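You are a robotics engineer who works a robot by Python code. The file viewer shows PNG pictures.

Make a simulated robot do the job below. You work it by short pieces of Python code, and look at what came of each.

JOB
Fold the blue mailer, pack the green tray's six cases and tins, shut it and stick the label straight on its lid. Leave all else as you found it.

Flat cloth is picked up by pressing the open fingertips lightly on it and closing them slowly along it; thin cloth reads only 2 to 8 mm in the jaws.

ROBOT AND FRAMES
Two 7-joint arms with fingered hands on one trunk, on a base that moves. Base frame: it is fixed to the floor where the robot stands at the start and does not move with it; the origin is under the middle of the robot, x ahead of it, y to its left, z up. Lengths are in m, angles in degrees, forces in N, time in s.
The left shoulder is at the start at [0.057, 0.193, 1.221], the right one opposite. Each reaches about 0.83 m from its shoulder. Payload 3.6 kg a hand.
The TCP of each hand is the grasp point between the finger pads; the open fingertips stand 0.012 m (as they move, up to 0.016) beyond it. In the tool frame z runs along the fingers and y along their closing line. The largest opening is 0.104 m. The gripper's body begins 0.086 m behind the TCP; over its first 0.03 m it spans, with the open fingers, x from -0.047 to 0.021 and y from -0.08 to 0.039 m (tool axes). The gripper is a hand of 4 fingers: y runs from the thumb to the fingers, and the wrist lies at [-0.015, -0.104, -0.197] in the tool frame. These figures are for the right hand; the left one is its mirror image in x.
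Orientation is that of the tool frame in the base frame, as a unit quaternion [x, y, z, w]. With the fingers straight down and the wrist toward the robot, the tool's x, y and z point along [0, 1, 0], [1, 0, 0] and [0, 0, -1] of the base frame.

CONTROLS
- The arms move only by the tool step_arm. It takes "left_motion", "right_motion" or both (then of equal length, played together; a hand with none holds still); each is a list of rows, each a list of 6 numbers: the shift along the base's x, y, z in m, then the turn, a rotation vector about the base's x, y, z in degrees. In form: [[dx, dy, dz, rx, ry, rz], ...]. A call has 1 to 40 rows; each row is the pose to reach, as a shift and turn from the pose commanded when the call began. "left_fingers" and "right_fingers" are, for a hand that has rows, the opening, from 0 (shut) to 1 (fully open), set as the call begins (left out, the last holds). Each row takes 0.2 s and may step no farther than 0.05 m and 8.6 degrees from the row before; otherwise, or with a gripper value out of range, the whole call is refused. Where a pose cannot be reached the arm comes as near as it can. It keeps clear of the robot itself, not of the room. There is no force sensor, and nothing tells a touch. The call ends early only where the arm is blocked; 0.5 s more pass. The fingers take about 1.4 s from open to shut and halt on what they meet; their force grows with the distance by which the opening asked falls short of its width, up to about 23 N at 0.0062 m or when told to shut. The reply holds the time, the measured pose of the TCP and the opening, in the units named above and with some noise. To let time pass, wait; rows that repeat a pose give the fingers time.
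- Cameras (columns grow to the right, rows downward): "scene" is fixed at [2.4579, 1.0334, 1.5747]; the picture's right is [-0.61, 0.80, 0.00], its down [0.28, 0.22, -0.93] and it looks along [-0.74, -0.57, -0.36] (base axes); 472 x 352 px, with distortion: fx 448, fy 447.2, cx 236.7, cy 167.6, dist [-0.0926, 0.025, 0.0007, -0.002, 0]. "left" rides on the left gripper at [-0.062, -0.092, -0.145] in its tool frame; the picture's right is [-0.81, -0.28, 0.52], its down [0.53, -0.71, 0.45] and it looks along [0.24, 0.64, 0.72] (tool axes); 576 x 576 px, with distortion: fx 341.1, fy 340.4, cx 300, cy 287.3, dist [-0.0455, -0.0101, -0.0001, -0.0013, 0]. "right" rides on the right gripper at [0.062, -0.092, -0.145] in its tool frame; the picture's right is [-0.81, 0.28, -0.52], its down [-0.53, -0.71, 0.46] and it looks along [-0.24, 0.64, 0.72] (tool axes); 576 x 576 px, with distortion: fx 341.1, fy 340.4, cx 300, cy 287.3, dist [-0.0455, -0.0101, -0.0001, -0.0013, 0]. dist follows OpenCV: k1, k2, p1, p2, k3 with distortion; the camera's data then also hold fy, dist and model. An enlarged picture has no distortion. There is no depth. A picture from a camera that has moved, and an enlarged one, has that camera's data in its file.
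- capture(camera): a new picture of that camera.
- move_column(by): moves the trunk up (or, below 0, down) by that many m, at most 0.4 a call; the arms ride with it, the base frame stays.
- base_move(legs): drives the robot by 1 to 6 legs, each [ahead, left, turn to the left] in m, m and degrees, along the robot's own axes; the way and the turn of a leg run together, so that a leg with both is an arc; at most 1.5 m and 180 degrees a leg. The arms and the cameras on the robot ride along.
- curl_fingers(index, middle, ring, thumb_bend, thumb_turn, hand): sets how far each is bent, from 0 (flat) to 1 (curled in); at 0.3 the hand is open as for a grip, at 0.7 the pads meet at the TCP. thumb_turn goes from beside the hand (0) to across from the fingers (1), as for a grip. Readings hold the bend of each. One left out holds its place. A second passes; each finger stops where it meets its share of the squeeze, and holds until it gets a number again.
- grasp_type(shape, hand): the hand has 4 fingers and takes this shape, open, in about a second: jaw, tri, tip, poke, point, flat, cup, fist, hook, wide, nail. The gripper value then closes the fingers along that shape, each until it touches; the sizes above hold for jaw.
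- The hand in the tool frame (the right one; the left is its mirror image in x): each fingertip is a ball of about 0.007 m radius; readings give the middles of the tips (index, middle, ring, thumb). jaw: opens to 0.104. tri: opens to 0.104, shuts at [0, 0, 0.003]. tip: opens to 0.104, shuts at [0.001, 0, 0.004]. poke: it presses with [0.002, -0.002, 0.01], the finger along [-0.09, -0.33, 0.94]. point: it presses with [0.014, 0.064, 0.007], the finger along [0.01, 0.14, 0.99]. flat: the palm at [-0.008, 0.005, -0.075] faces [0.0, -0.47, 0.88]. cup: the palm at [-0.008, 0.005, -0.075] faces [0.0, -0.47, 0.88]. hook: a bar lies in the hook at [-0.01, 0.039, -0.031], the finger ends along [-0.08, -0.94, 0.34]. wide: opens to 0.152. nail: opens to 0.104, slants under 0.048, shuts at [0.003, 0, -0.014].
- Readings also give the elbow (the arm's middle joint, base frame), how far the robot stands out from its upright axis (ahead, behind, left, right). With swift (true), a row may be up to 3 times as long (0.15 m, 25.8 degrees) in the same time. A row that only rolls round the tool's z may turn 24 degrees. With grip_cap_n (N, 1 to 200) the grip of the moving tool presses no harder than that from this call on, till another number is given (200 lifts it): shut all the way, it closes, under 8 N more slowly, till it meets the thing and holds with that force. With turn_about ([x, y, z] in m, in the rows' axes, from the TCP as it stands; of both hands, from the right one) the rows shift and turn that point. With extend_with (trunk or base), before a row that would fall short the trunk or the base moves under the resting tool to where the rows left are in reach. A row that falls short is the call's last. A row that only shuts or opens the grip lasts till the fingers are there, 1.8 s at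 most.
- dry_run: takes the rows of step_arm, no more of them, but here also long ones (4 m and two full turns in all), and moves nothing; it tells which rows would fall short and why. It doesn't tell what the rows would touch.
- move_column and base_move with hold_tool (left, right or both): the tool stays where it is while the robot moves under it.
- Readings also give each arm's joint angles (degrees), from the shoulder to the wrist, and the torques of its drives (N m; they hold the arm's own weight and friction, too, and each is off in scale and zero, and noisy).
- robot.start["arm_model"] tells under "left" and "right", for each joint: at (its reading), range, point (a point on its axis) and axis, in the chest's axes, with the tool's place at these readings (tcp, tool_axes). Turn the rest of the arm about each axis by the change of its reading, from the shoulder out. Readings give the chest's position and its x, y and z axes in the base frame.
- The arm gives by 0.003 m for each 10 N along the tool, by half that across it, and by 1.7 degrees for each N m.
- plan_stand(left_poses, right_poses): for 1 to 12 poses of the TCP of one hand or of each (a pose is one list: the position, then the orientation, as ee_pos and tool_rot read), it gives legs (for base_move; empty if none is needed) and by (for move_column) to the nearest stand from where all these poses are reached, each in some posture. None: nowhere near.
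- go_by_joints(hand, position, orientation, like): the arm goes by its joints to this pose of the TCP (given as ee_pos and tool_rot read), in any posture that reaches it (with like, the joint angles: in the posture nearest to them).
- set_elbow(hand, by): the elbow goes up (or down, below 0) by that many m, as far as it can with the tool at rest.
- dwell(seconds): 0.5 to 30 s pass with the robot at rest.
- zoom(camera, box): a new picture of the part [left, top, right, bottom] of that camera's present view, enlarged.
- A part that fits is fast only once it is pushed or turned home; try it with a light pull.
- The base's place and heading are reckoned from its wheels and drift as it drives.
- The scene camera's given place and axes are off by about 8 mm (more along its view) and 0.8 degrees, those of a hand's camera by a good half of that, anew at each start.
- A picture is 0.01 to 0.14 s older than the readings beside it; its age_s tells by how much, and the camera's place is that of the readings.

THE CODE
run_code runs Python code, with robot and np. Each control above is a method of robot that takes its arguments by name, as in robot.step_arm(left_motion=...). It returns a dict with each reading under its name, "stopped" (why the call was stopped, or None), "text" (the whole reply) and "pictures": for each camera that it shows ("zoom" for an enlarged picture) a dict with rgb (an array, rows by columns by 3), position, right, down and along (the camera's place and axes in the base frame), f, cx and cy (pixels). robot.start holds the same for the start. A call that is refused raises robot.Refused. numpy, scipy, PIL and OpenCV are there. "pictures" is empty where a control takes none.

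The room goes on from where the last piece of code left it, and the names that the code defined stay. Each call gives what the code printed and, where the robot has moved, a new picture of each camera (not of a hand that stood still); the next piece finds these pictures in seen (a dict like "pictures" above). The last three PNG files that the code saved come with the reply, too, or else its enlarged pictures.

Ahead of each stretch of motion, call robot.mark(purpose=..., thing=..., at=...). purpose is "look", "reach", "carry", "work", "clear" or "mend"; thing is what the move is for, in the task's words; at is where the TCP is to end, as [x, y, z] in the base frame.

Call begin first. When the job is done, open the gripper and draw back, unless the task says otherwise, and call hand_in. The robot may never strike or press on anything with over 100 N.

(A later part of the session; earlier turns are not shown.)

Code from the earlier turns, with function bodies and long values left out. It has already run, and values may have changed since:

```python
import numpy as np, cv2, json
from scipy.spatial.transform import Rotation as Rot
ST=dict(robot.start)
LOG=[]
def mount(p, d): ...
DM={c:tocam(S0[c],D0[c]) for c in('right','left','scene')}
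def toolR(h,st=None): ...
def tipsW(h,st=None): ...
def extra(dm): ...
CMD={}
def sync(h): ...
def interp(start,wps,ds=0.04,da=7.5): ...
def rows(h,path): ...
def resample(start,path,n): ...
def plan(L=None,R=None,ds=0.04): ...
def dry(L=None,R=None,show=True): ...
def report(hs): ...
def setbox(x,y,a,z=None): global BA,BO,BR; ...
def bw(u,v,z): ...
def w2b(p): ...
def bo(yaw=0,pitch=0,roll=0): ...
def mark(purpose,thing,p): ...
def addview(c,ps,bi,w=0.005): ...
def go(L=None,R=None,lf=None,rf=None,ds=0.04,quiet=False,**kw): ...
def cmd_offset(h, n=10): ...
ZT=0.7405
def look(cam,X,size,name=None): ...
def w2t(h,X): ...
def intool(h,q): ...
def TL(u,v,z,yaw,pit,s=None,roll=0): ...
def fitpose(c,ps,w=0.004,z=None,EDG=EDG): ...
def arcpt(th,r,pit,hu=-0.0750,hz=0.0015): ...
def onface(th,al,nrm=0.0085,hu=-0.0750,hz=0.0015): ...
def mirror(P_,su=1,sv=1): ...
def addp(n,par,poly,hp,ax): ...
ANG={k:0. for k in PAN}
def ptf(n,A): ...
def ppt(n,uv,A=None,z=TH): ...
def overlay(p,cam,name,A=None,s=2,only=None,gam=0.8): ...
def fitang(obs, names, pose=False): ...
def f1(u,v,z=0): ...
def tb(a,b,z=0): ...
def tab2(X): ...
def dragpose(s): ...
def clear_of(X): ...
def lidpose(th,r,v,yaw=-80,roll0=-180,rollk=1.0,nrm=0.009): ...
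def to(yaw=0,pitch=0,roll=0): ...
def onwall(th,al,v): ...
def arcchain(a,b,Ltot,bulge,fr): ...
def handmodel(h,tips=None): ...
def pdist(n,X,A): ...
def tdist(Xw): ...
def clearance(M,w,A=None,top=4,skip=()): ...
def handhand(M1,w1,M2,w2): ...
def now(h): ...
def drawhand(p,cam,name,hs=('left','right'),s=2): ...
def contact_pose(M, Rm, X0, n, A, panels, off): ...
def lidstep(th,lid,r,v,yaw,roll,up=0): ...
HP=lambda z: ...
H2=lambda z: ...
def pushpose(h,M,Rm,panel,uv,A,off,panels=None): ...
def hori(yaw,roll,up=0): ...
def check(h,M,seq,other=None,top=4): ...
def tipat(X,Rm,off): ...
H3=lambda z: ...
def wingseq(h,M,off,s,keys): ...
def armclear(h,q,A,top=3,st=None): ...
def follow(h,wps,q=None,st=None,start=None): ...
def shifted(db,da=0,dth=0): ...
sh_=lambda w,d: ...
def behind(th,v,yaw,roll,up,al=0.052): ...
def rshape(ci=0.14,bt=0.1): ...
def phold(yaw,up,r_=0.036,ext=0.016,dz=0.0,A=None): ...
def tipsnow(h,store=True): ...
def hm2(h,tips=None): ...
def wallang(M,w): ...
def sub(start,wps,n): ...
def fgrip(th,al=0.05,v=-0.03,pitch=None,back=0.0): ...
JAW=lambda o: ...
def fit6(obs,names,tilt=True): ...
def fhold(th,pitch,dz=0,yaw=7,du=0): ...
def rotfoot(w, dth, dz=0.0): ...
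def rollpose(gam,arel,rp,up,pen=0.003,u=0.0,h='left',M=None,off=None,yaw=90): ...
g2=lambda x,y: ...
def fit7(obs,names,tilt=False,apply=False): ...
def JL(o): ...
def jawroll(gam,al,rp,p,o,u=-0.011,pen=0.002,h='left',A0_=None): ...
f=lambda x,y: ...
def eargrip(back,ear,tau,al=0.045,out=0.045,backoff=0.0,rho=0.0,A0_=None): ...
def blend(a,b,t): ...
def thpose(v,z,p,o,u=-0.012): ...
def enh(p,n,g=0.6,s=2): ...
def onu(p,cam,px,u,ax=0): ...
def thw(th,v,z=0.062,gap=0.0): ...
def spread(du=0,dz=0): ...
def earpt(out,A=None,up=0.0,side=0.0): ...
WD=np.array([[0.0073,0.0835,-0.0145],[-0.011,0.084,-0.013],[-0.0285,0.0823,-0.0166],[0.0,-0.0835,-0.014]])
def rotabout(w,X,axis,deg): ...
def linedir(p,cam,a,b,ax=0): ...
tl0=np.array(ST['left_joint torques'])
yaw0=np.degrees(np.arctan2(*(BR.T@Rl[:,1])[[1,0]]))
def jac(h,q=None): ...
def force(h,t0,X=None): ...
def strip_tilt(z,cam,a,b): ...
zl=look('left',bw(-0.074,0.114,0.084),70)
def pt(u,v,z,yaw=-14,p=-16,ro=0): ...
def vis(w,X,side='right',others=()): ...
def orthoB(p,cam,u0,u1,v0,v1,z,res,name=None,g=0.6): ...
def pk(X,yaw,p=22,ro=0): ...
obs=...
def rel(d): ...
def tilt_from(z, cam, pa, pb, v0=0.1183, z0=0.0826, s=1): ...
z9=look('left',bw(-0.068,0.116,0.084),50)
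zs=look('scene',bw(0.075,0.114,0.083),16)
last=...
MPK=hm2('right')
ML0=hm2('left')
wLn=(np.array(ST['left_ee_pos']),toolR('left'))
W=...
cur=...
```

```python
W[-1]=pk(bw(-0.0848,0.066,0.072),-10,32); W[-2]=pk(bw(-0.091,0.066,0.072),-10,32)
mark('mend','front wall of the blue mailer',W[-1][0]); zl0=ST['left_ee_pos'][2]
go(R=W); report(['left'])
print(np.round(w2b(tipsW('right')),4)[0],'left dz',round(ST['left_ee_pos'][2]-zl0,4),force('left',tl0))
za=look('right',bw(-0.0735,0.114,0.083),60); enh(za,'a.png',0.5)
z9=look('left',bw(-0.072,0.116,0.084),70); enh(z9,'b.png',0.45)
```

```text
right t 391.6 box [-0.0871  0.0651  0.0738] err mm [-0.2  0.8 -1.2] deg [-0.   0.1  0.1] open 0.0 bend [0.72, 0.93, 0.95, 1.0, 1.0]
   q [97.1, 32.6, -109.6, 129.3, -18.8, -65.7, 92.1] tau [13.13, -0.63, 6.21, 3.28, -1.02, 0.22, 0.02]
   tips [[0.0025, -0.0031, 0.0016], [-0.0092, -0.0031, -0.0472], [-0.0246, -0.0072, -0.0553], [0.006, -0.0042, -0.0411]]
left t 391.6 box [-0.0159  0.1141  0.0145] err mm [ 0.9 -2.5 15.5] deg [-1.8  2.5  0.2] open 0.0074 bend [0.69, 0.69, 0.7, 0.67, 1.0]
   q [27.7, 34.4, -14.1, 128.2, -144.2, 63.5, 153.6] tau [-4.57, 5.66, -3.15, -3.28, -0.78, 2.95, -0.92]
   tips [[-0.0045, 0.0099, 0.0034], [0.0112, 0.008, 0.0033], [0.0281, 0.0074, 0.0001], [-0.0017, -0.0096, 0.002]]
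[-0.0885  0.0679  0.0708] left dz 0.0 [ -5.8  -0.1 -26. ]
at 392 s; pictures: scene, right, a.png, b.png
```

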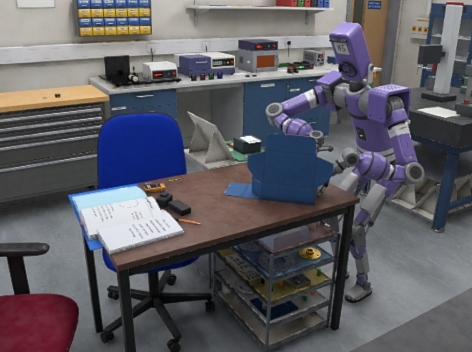

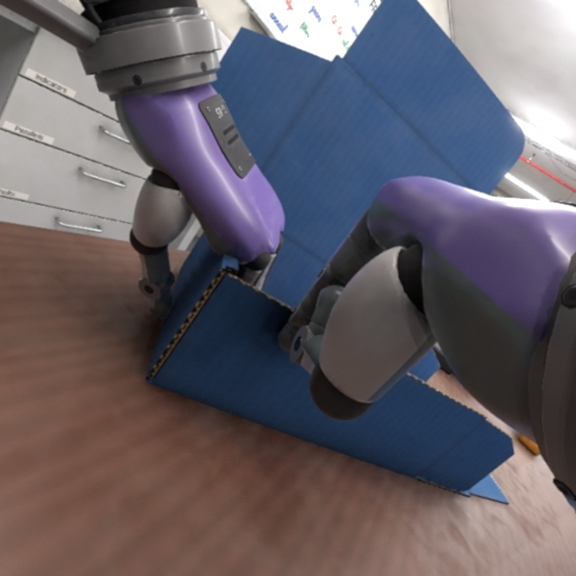

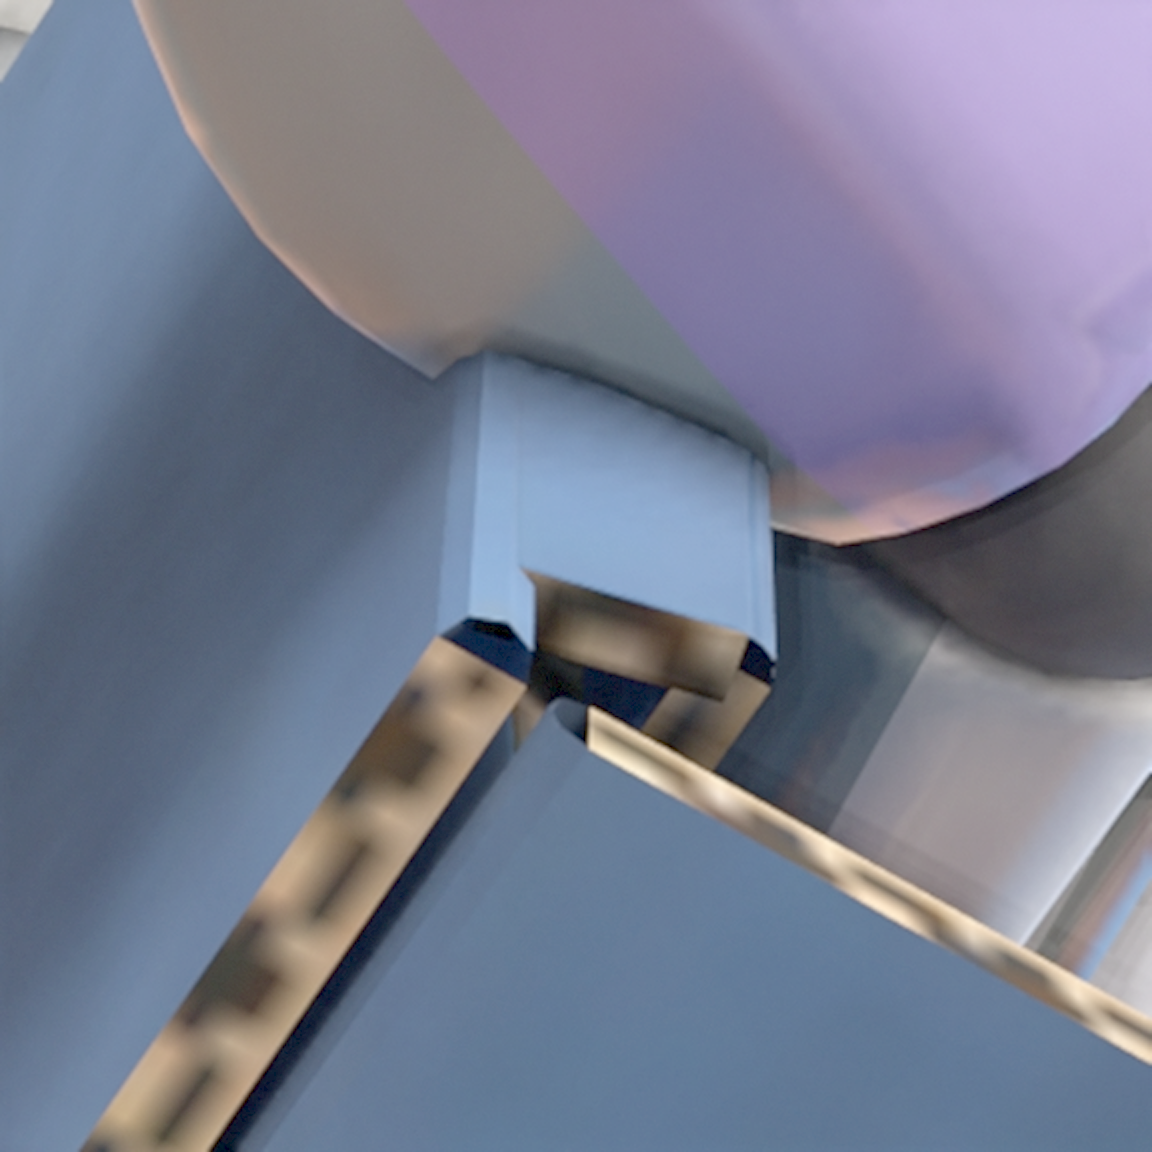

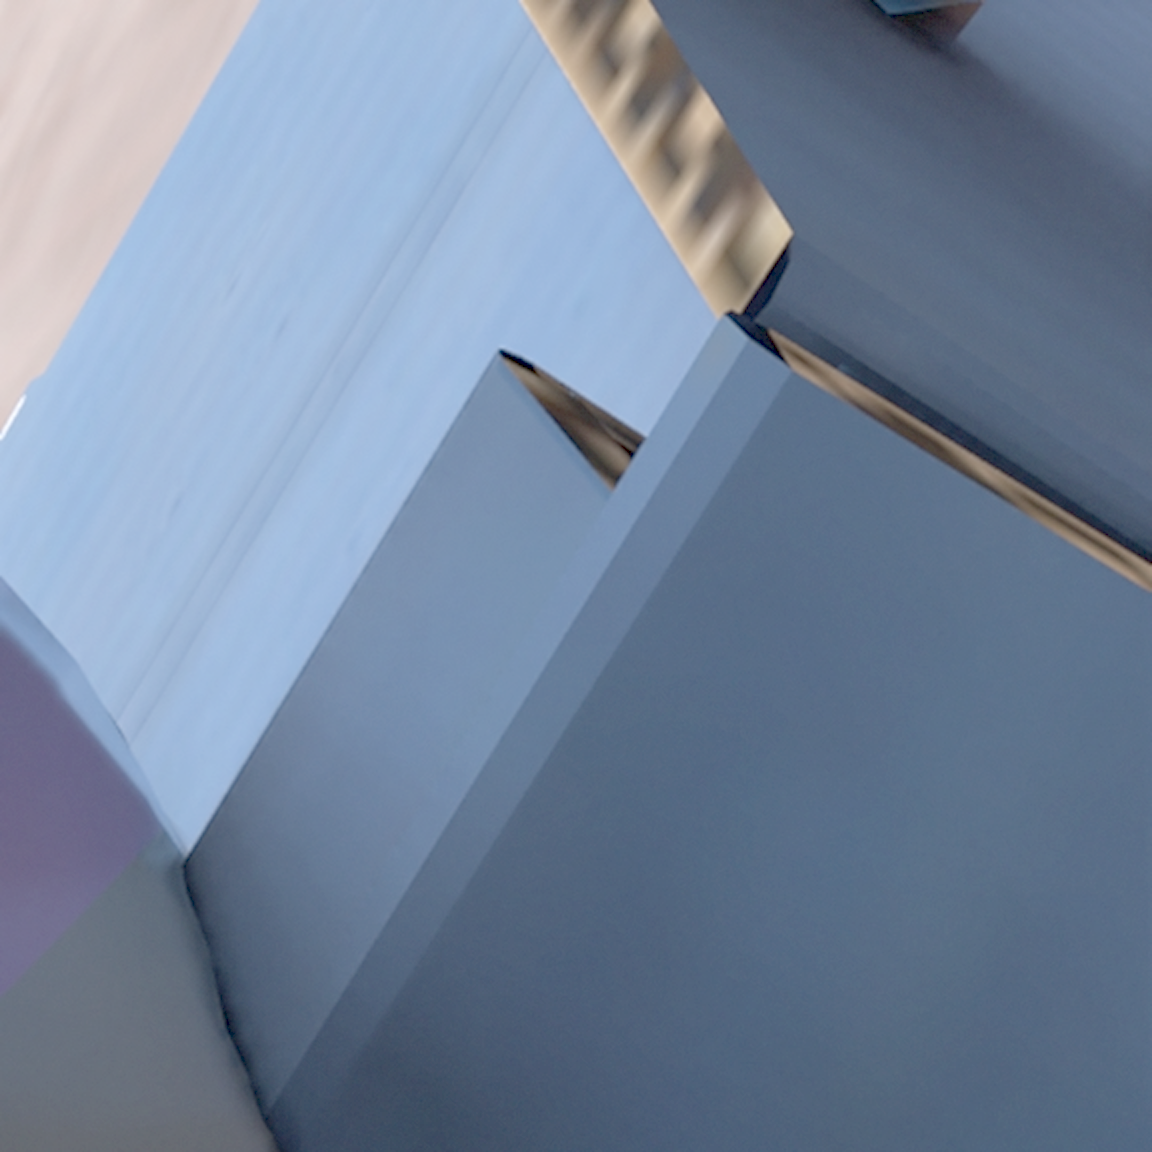

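```python
print('tilt',strip_tilt(za,'right',(530,572),(748,638)),'front top',strip_tilt(za,'right',(595,708),(1152,1028)),'ow',strip_tilt(za,'right',(82,1152),(440,640)))
yawL=np.degrees(np.arctan2(*(BR.T@CMD['left'][1][:,1])[[1,0]])); pL=w2b(np.array(ST['left_ee_pos'])); print(yawL,pL)
yaw0=yaw0+1.9
wu1=(bw(pL[0],pL[1],0.012),bo(yaw0,6.5,16)); wu=(bw(pL[0],pL[1]+0.001,0.0125),bo(yaw0,7,6))
t=dry(L=[wu1,wu])
if t.startswith('every'):
    mark('work','left side wall of the blue mailer',wu[0])
    go(L=sub(CMD['left'],[wu1,wu],2)); print(force('left',tl0))
    zb=look('right',bw(-0.0735,0.114,0.083),60); enh(zb,'a.png',0.5)
```

```text
tilt 13.9 front top -0.7 ow 89.5
-100.30557770285262 [-0.0159  0.1141  0.0145]
every row is in reach
left t 392.9 box [-0.0156  0.1158  0.014 ] err mm [0.3 0.7 1.5] deg [ 0.   0.1 -0.1] open 0.0075 bend [0.68, 0.7, 0.71, 0.67, 1.0]
   q [32.0, 35.6, -11.4, 122.3, -128.9, 67.7, 153.2] tau [4.94, 5.68, 3.12, 4.08, 0.28, -0.14, 0.11]
   tips [[-0.0047, 0.0111, 0.004], [0.0112, 0.008, 0.0033], [0.0283, 0.0065, -0.0014], [-0.0009, -0.0093, 0.0016]]
[-3.3  0.6 -2.2]
at 393 s; pictures: scene, left, a.png
```

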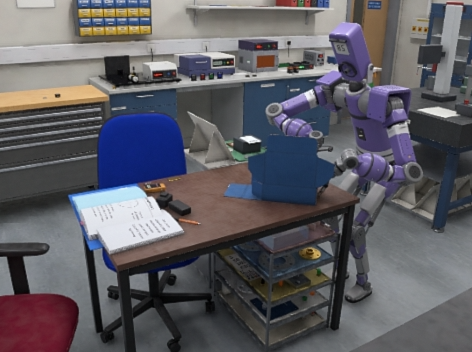

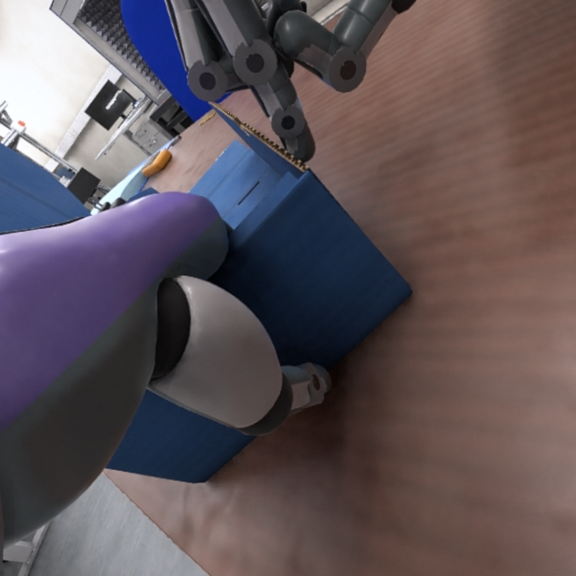

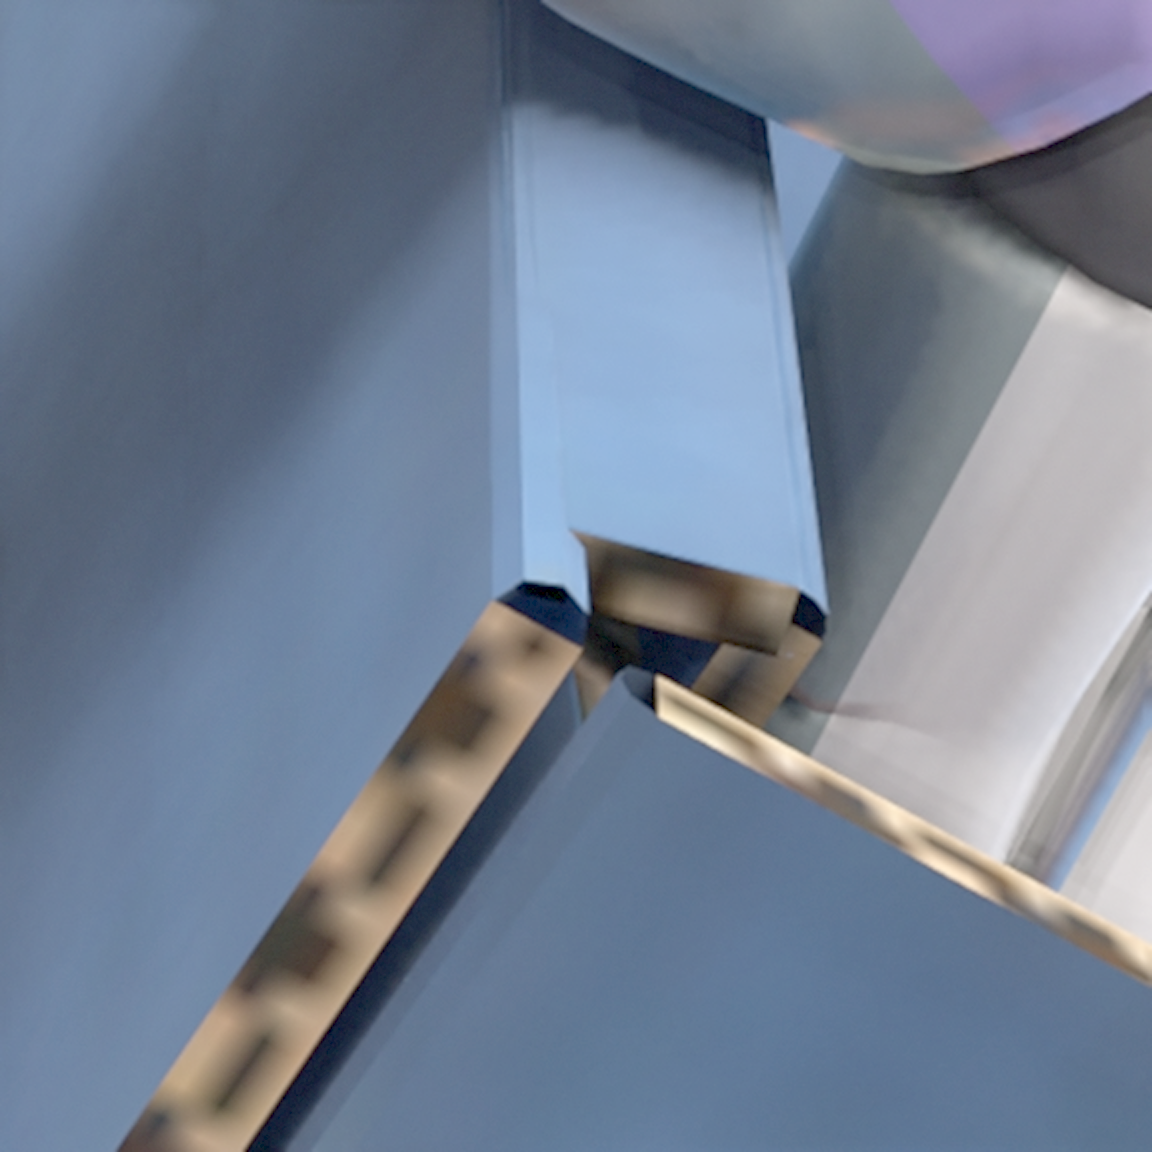

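```python
wo=(bw(-0.0156,0.1155,0.022),bo(yaw0+3,7,3))
mark('clear','left side wall of the blue mailer',wo[0])
go(L=sub(CMD['left'],[sh_(CMD['left'],(0,0,0.002))],2)+sub(sh_(CMD['left'],(0,0,0.002)),[wo],2),lf=0.22,grip_cap_n=200)
print(np.round(w2b(tipsW('left')),4))
zb=look('right',bw(-0.0735,0.114,0.083),60); enh(zb,'a.png',0.5)
```

```text
left t 394.2 box [-0.0153  0.1154  0.0236] err mm [ 0.3 -0.1  1.6] deg [ 0.2 -0.1 -0.1] open 0.0239 bend [0.62, 0.62, 0.61, 0.61, 1.0]
   q [32.8, 35.0, -10.3, 123.1, -128.7, 70.3, 157.5] tau [5.98, 5.81, 4.42, 4.52, 0.24, -0.67, 0.0]
   tips [[-0.0063, 0.0179, 0.0036], [0.0102, 0.0181, 0.0031], [0.0285, 0.019, -0.0006], [0.0002, -0.0194, 0.0032]]
[[-0.0233  0.0979  0.0218]
 [-0.007   0.0962  0.0232]
 [ 0.011   0.0939  0.028 ]
 [-0.013   0.1342  0.0181]]
at 394 s; pictures: scene, left, a.png
```

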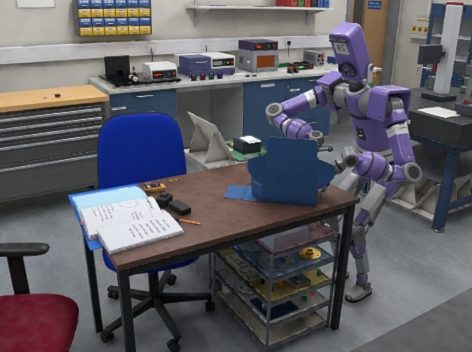

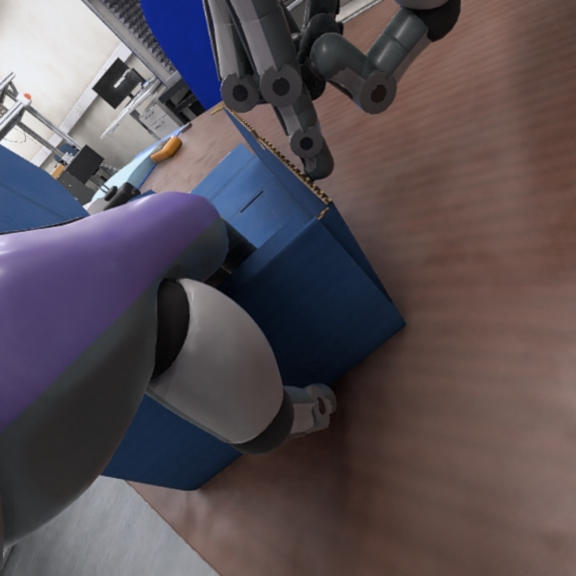

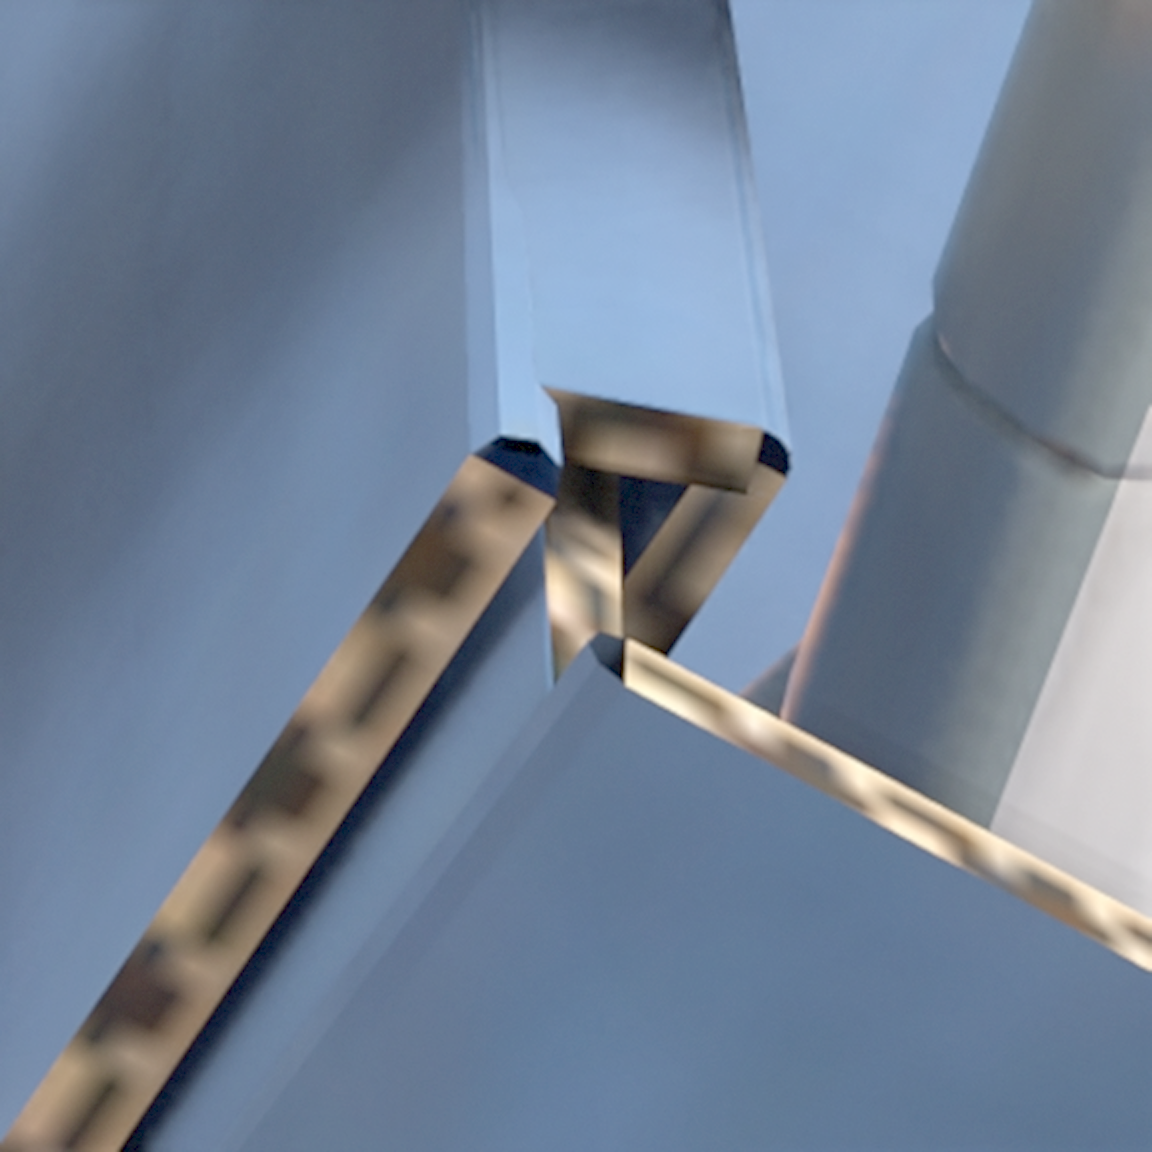

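```python
P5={c:robot.capture(camera=c)['pictures'][c] for c in('left','right')}
zs=look('scene',bw(0.03,-0.05,0.1),130)
overlay(P5['right'],'right','a.png',gam=0.6); overlay(P5['left'],'left','b.png',gam=0.6); overlay(zs,'scene','c.png')
```

```text
at 394 s; pictures: a.png, b.png, c.png
```

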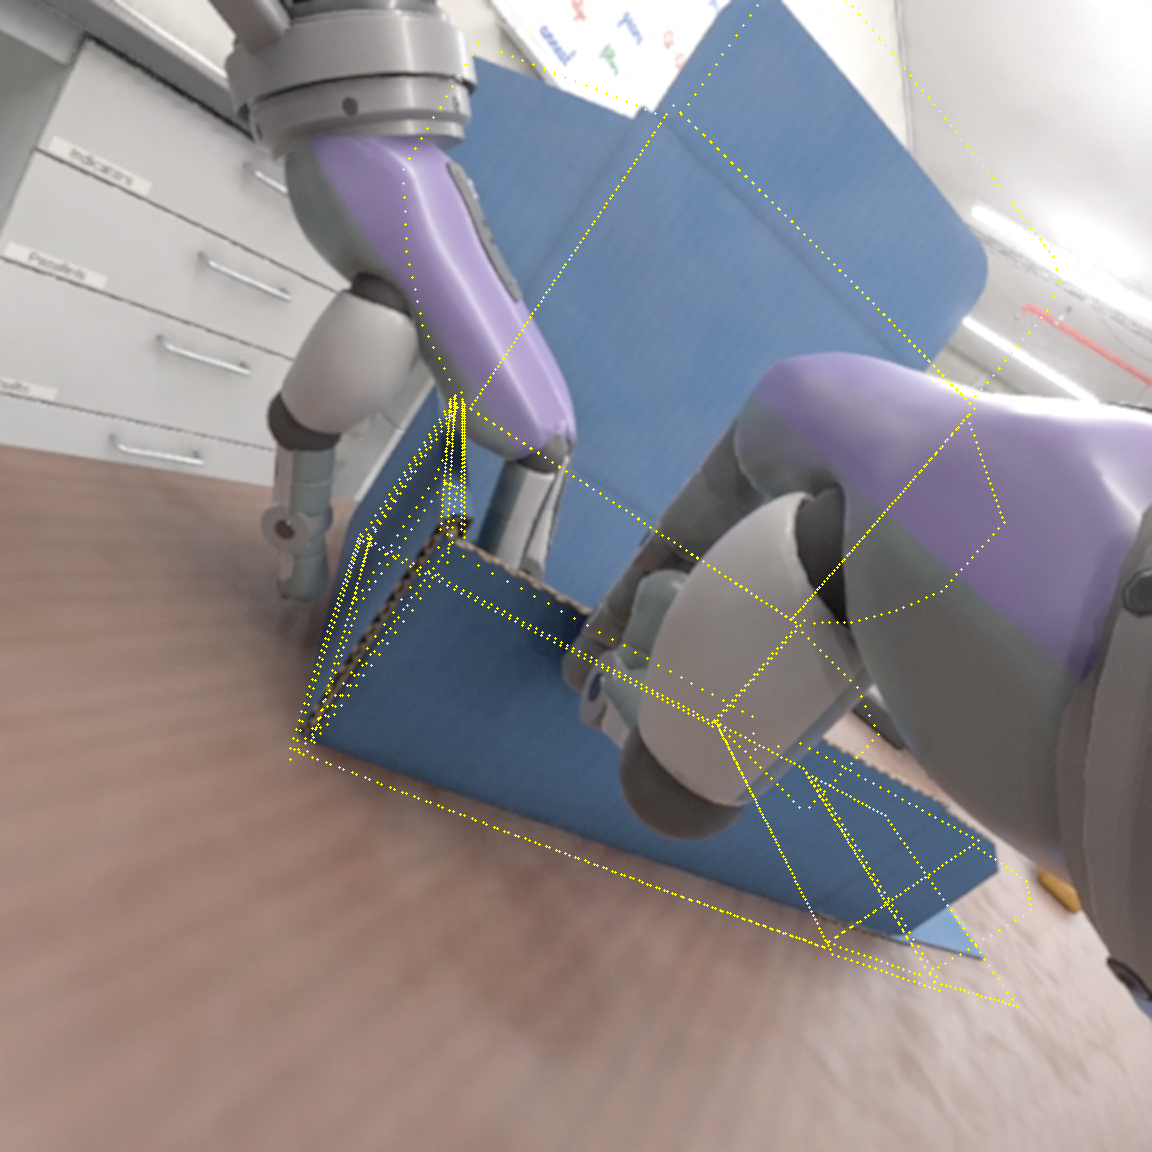

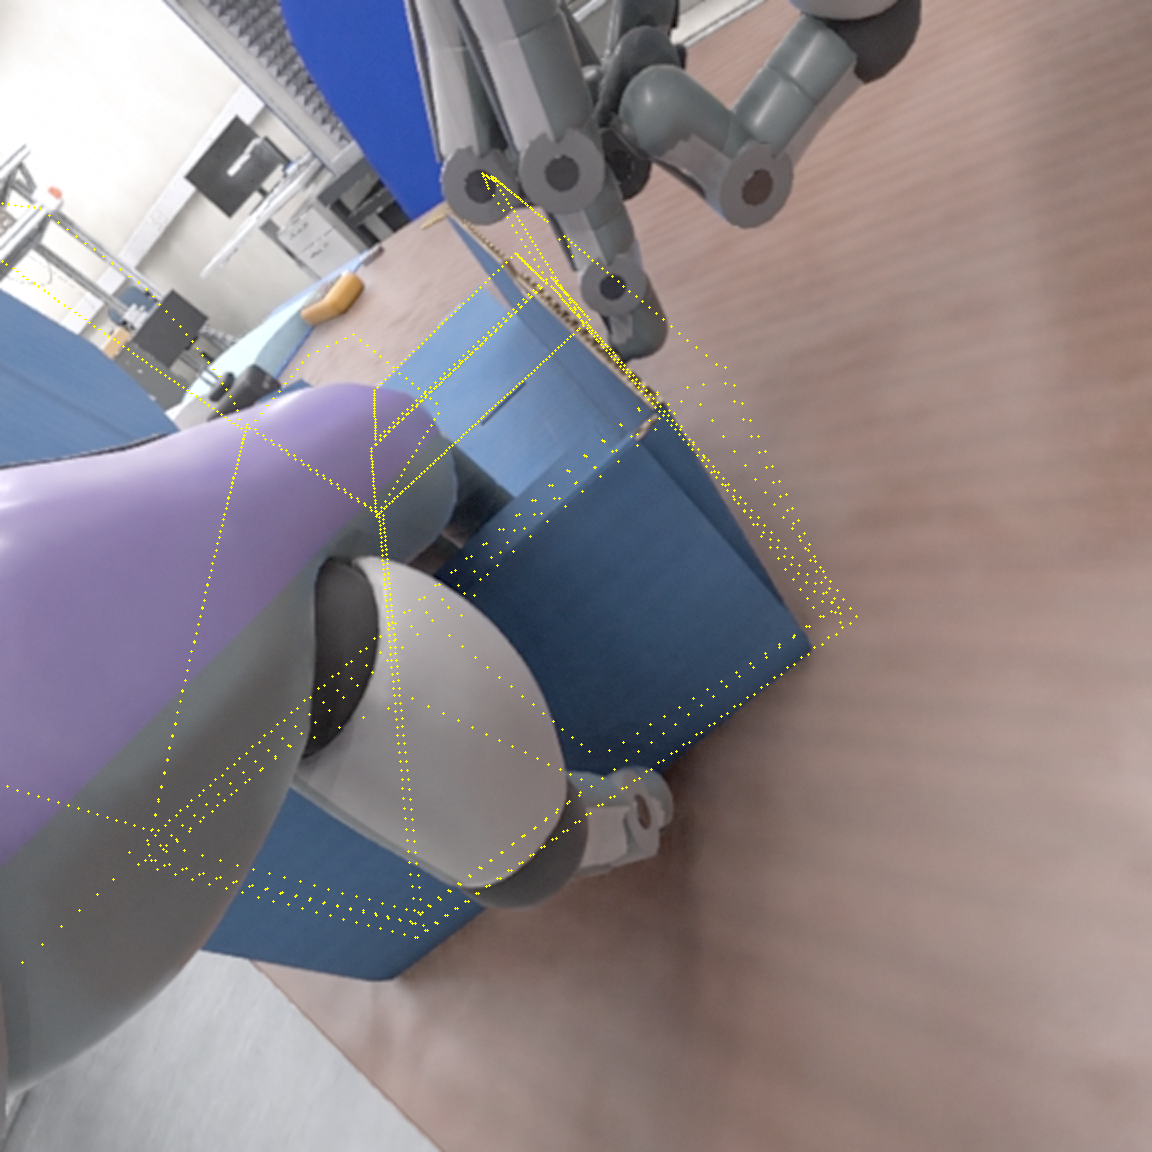

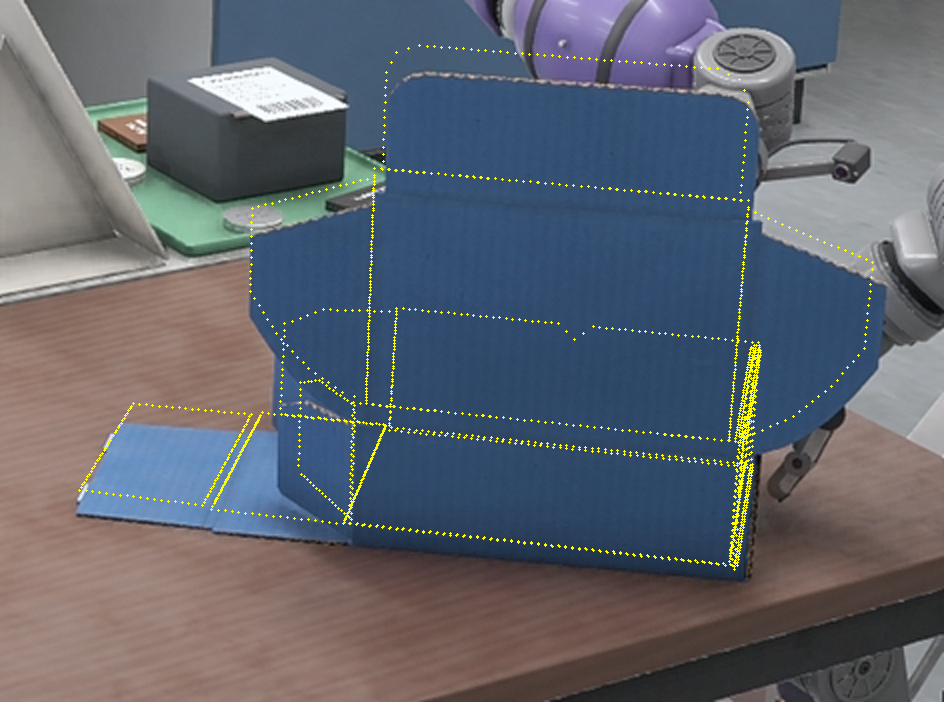

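```python
L_,R_=P5['left'],P5['right']
obs=[(L_,'left','owL',(-0.078,0.1188,0),f(813,650)),(L_,'left','owL',(0.078,0.1188,0),f(390,981)),(L_,'left','owL',(-0.078,0.2,0),f(641,441)),(L_,'left','front',(-0.156,0.1153,0.0),f(664,408)),
 (L_,'left','base',(-0.0564,-0.1118,0.003),f(525,379)),(L_,'left','base',(-0.0248,-0.1118,0.003),f(482,424)),
 (R_,'right','front',(-0.156,0.1153,0.0015),f(456,541)),(R_,'right','lid',(0.3065,0.1075),f(641,106)),(R_,'right','dfL',(0.275,0.1794),f(474,55)),(R_,'right','iwR',(-0.0712,-0.2857),f(988,958)),
 (zs,'scene','iwR',(0.0712,-0.2857,0.003),f(76,512)),(zs,'scene','iwR',(-0.0712,-0.2857,0.003),f(123,423)),(zs,'scene','lid',(0.3065,0.1075),f(762,219)),(zs,'scene','back',(0.0757,-0.1168,0),f(353,546)),(zs,'scene','back',(0.0757,0.1168,0),f(745,581)),(zs,'scene','dfR',(0.275,-0.1794),f(250,236)),(zs,'scene','ebR',(0.140,-0.1878),f(279,405)),(zs,'scene','ebR',(0.083,-0.1878),f(279,493))]
fit7(obs,['front','back','lid','ebR','owL'],apply=True)
overlay(P5['left'],'left','b.png',gam=0.6); print(np.round(w2b(tipsW('left')),4),np.round(w2b(tipsW('right'))[0],4))
```

```text
{'front': 84.2, 'back': 91.5, 'lid': -10.3, 'ebR': 44.0, 'owL': 89.2} pose [17.8  1.3  2.8] res [2, -2, -1, 1, 0, 0, 1, 0, 1, 2, 0, 1, 0, -1, 1, 2, -5, -3, -3, 0, -1, 0, -2, -1, -3, 1, -3, -2, -2, -1, -1, -1, 1, 0, -1, -1]
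table [0.2724 0.4691 0.    ] 49.9
[[-0.0364  0.0985  0.0218]
 [-0.0201  0.0959  0.0232]
 [-0.0023  0.0928  0.028 ]
 [-0.0243  0.1342  0.0181]] [-0.0957  0.0692  0.0708]
at 394 s; pictures: b.png
```

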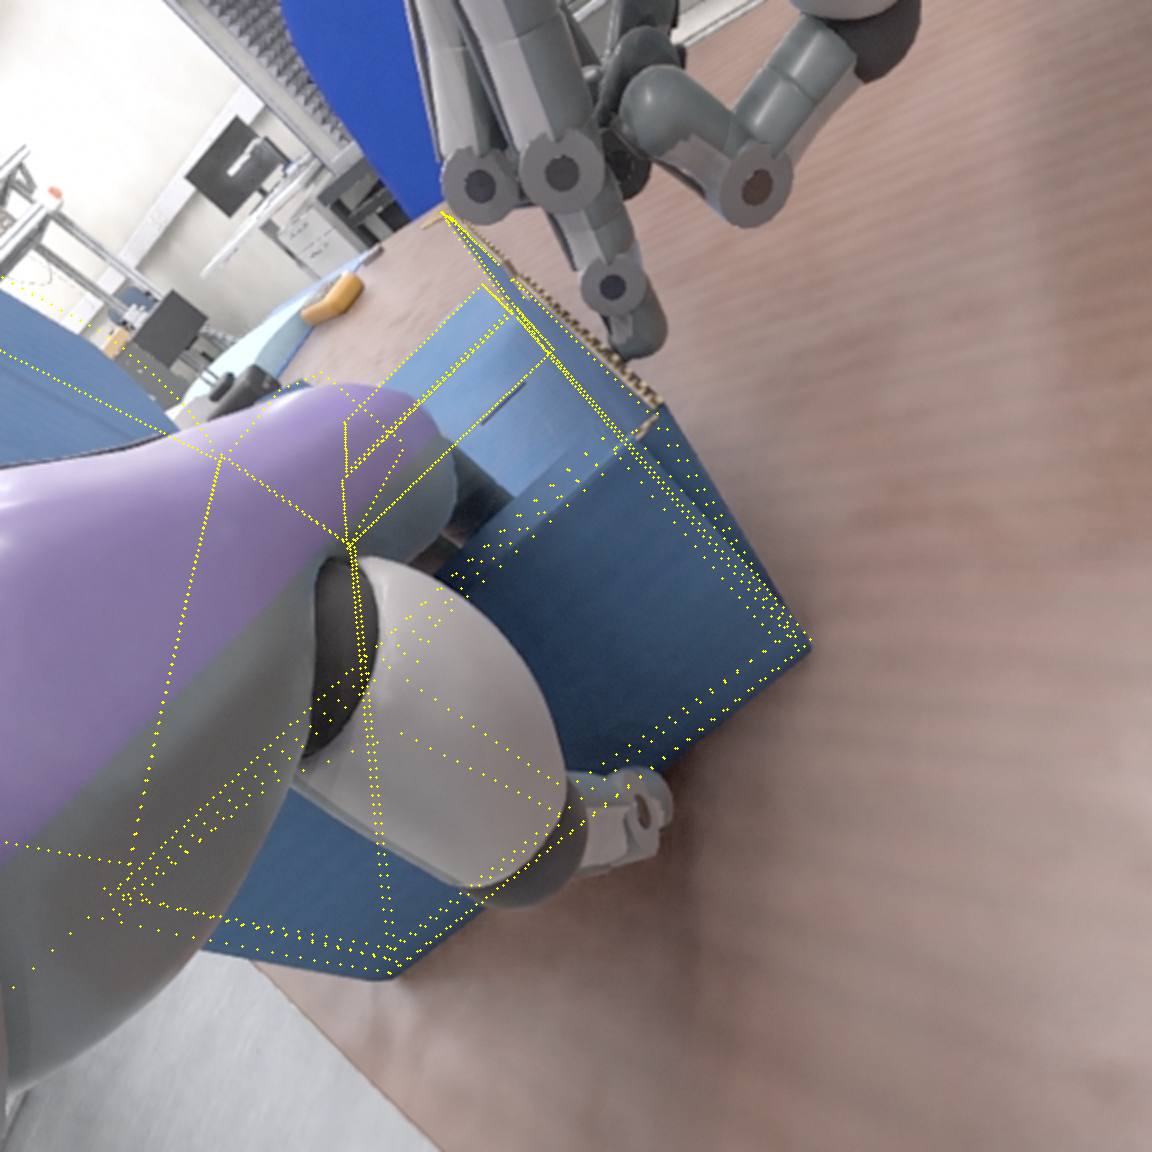

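```python
ANG.update(stL=71,iwL=109,back=86,lid=-2,ebR=52)
TL=np.array([0.0025,0.0075,0.004])
def lp(u,v,z,p=8,yaw=-93): return tipat(bw(u,v,z),bo(yaw,p),TL)
pL=w2b(CMD['left'][0])
W=[(bw(-0.02,0.116,0.06),bo(-97,7,1)),(bw(-0.012,0.117,0.100),bo(-95,8,0))]; W2=[lp(-0.005,0.1145,0.108),lp(-0.005,0.1135,0.104)]
ML1=hm2('left'); cur=CMD['left']
for w,(q,e,an) in zip(W+W2,follow('left',W+W2)):
    print(np.round(q,0),round(e,4),clearance(ML1,w,top=2),handhand(ML1,w,MPK,CMD['right']))
t=dry(L=W+W2)
if t.startswith('every'):
    mark('reach','top of the left side wall of the blue mailer',W2[-1][0])
    go(L=W,quiet=True); go(L=sub(W[-1],W2,2),lf=0.0)
    print(np.round(w2b(tipsW('left')),4))
    P5={c:robot.capture(camera=c)['pictures'][c] for c in('left','right')}
    overlay(P5['left'],'left','b.png',gam=0.6); zb=look('right',bw(-0.04,0.114,0.088),110); enh(zb,'a.png',0.5)
```

```text
[  37.   36.   -8.  125. -125.   76.  162.] 0.0001 [(6.0, 'iwL', 'indexT'), (7.1, 'owL', 'thumbT')] (40, 'index3', 'index5')
[  41.   38.   -5.  127. -121.   80.  167.] 0.0001 [(11.0, 'owL', 'thumbT'), (11.1, 'stL', 'thumbT')] (52, 'index5', 'index4')
[  41.   38.   -4.  129. -121.   81.  170.] 0.0001 [(17.5, 'stL', 'indexT'), (18.1, 'iwL', 'indexT')] (61, 'index6', 'index4')
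[  41.   38.   -4.  129. -122.   81.  169.] 0.0 [(14.3, 'stL', 'indexT'), (14.7, 'iwL', 'indexT')] (60, 'index6', 'index4')
every row is in reach
left t 396.6 box [-0.0054  0.1219  0.1069] err mm [ 1.7  0.3 -0. ] deg [ 0.1 -0.1 -0. ] open 0.0 bend [0.7, 0.71, 0.71, 0.7, 1.0]
   q [40.4, 34.8, -1.8, 128.2, -122.8, 83.9, 167.1] tau [6.57, 5.67, 3.94, 3.67, 0.12, -0.78, 0.08]
   tips [[-0.0063, 0.0047, 0.0044], [0.0114, 0.002, 0.0036], [0.0277, 0.004, -0.0006], [-0.0002, -0.0041, 0.0028]]
[[-0.012   0.117   0.1032]
 [ 0.0058  0.1189  0.1036]
 [ 0.022   0.1166  0.1081]
 [-0.0054  0.1256  0.1036]]
at 397 s; pictures: scene, left, b.png, a.png
```

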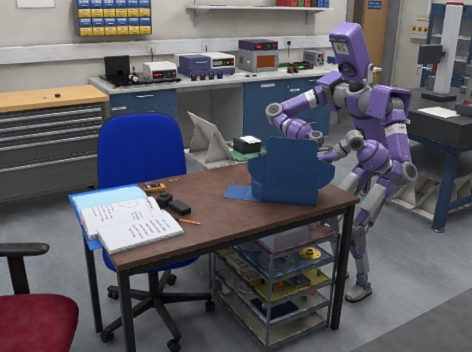

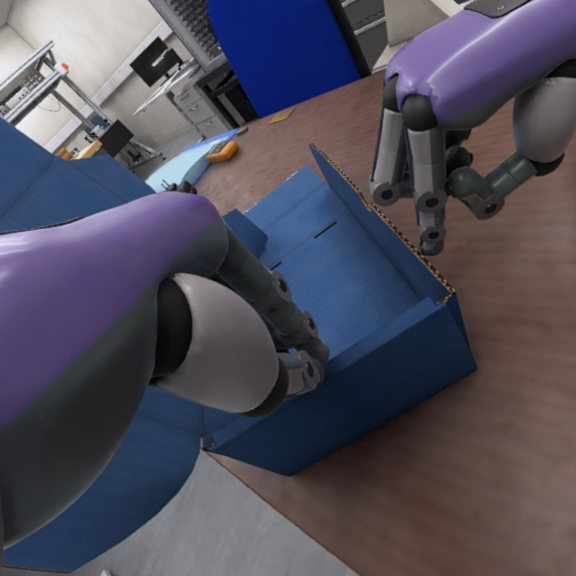

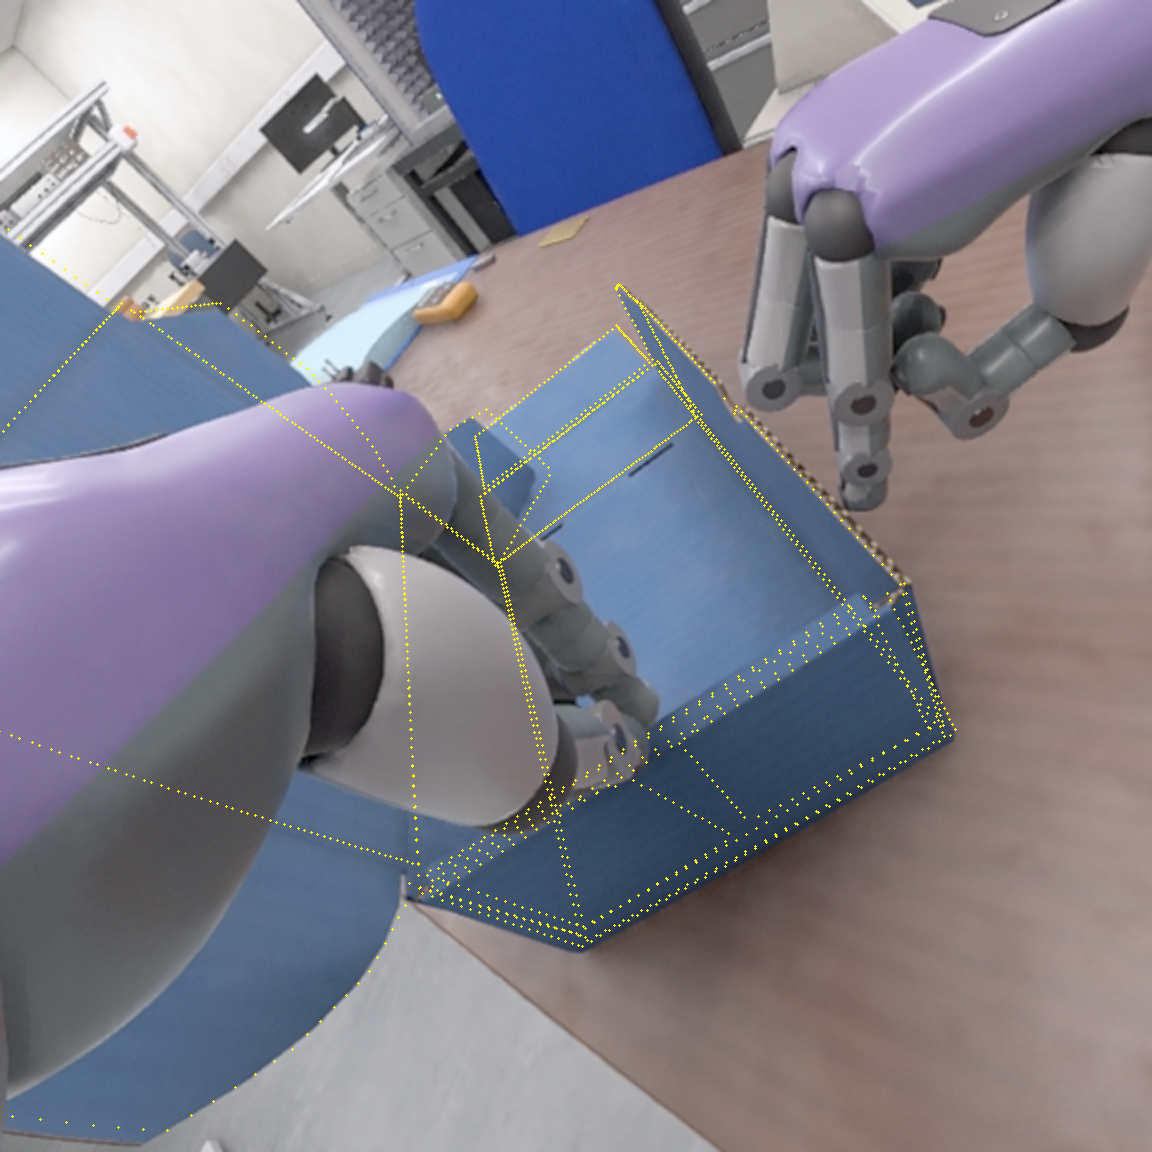

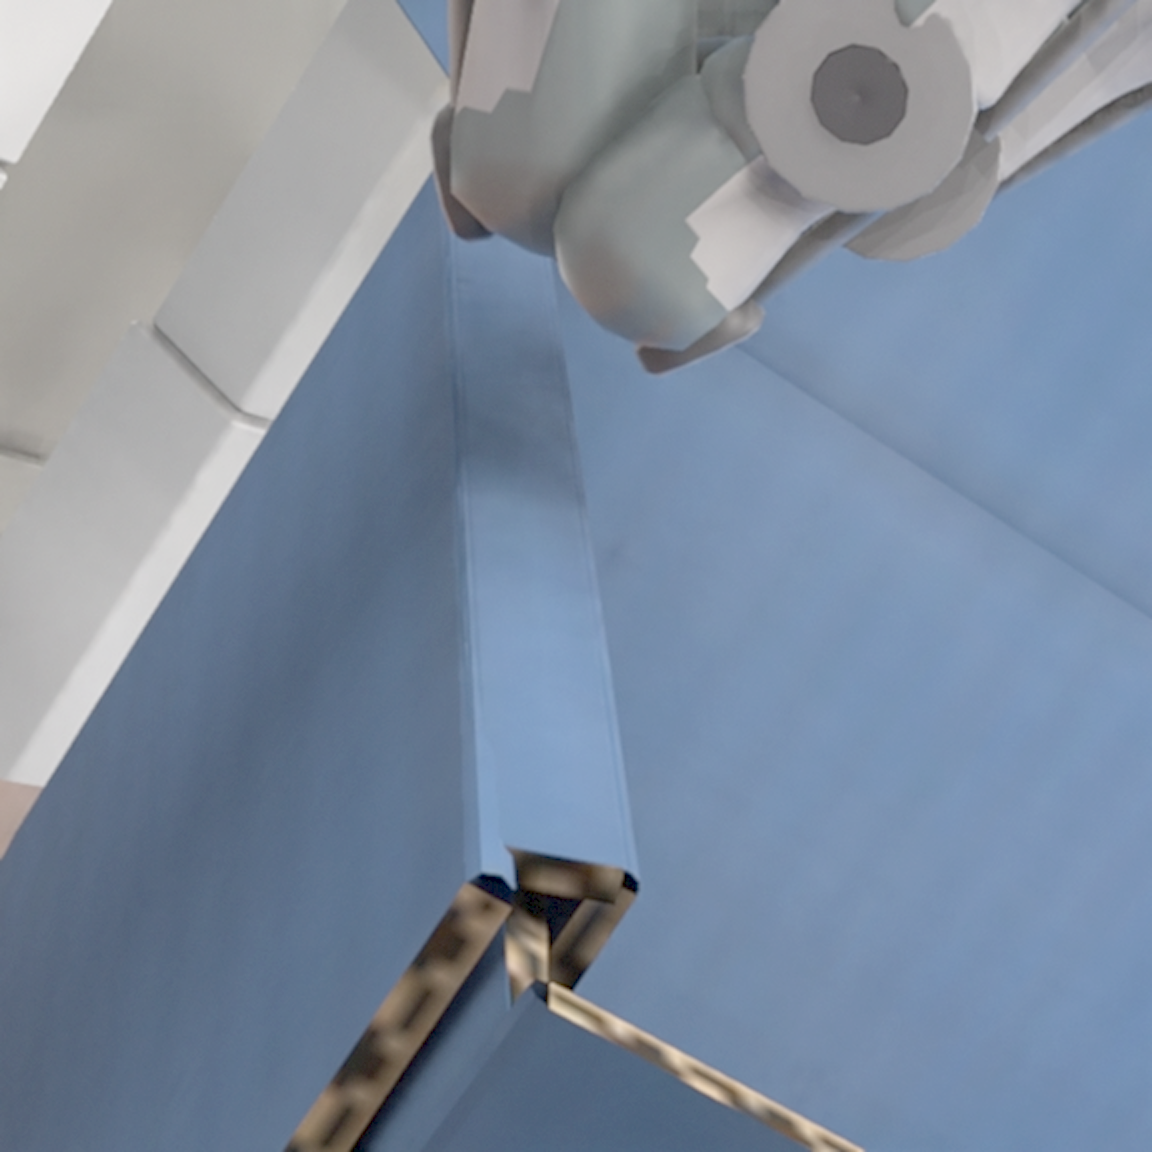

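```python
ANG.update(back=83.5,lid=0)
TL=np.array([0.0025,0.010,0.004]); tl1=np.array(ST['left_joint torques'])
wa=lp(-0.003,0.1138,0.097,11); wb=lp(-0.003,0.1138,0.087,11); wc=lp(-0.003,0.1138,0.079,11)
wr=pk(bw(-0.0858,0.066,0.072),-12,32)
mark('work','top of the left side wall of the blue mailer',wc[0])
go(L=sub(CMD['left'],[wa],2)+sub(wa,[wb],2),lf=0.06,quiet=True)
go(L=sub(wb,[wb],1)+sub(wb,[wc],3),R=sub(CMD['right'],[wr],2)+sub(wr,[wr],2))
print(np.round(w2b(tipsW('left')),4),force('left',tl1),np.round(w2b(tipsW('right'))[0],4))
zb=look('right',bw(-0.04,0.114,0.088),110); enh(zb,'a.png',0.5)
z9=look('left',bw(0.075,0.116,0.084),90); enh(z9,'b.png',0.45)
```

```text
left t 399.1 box [-0.0039  0.1224  0.0926] err mm [ 1.  -2.1 11.6] deg [-1.4 -0.7  0.3] open 0.0067 bend [0.69, 0.7, 0.68, 0.68, 1.0]
   q [34.6, 33.5, 1.2, 127.8, -122.7, 77.2, 161.9] tau [-2.3, 6.01, -1.27, -2.71, -0.99, 2.73, -0.1]
   tips [[-0.0062, 0.0096, 0.0044], [0.0108, 0.008, 0.0021], [0.028, 0.0109, -0.0002], [0.0, -0.0105, 0.0022]]
right t 399.1 box [-0.0903  0.0661  0.0726] err mm [-2.3  1.6 -2.4] deg [ 0.  -0.1 -0.1] open 0.0 bend [0.72, 0.93, 0.95, 1.0, 1.0]
   q [98.6, 31.2, -109.7, 126.7, -17.6, -63.7, 93.0] tau [13.78, -0.11, 6.94, 3.19, -1.22, -0.1, 0.01]
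   tips [[0.0029, -0.0028, 0.0017], [-0.0092, -0.0031, -0.0472], [-0.0246, -0.0072, -0.0553], [0.006, -0.0042, -0.0411]]
[[-0.0106  0.1124  0.0903]
 [ 0.0065  0.1136  0.0924]
 [ 0.0235  0.1105  0.0955]
 [-0.0034  0.1322  0.0882]] [ -0.5   0.2 -23.8] [-0.0911  0.0692  0.0697]
at 399 s; pictures: scene, right, left, a.png, b.png
```

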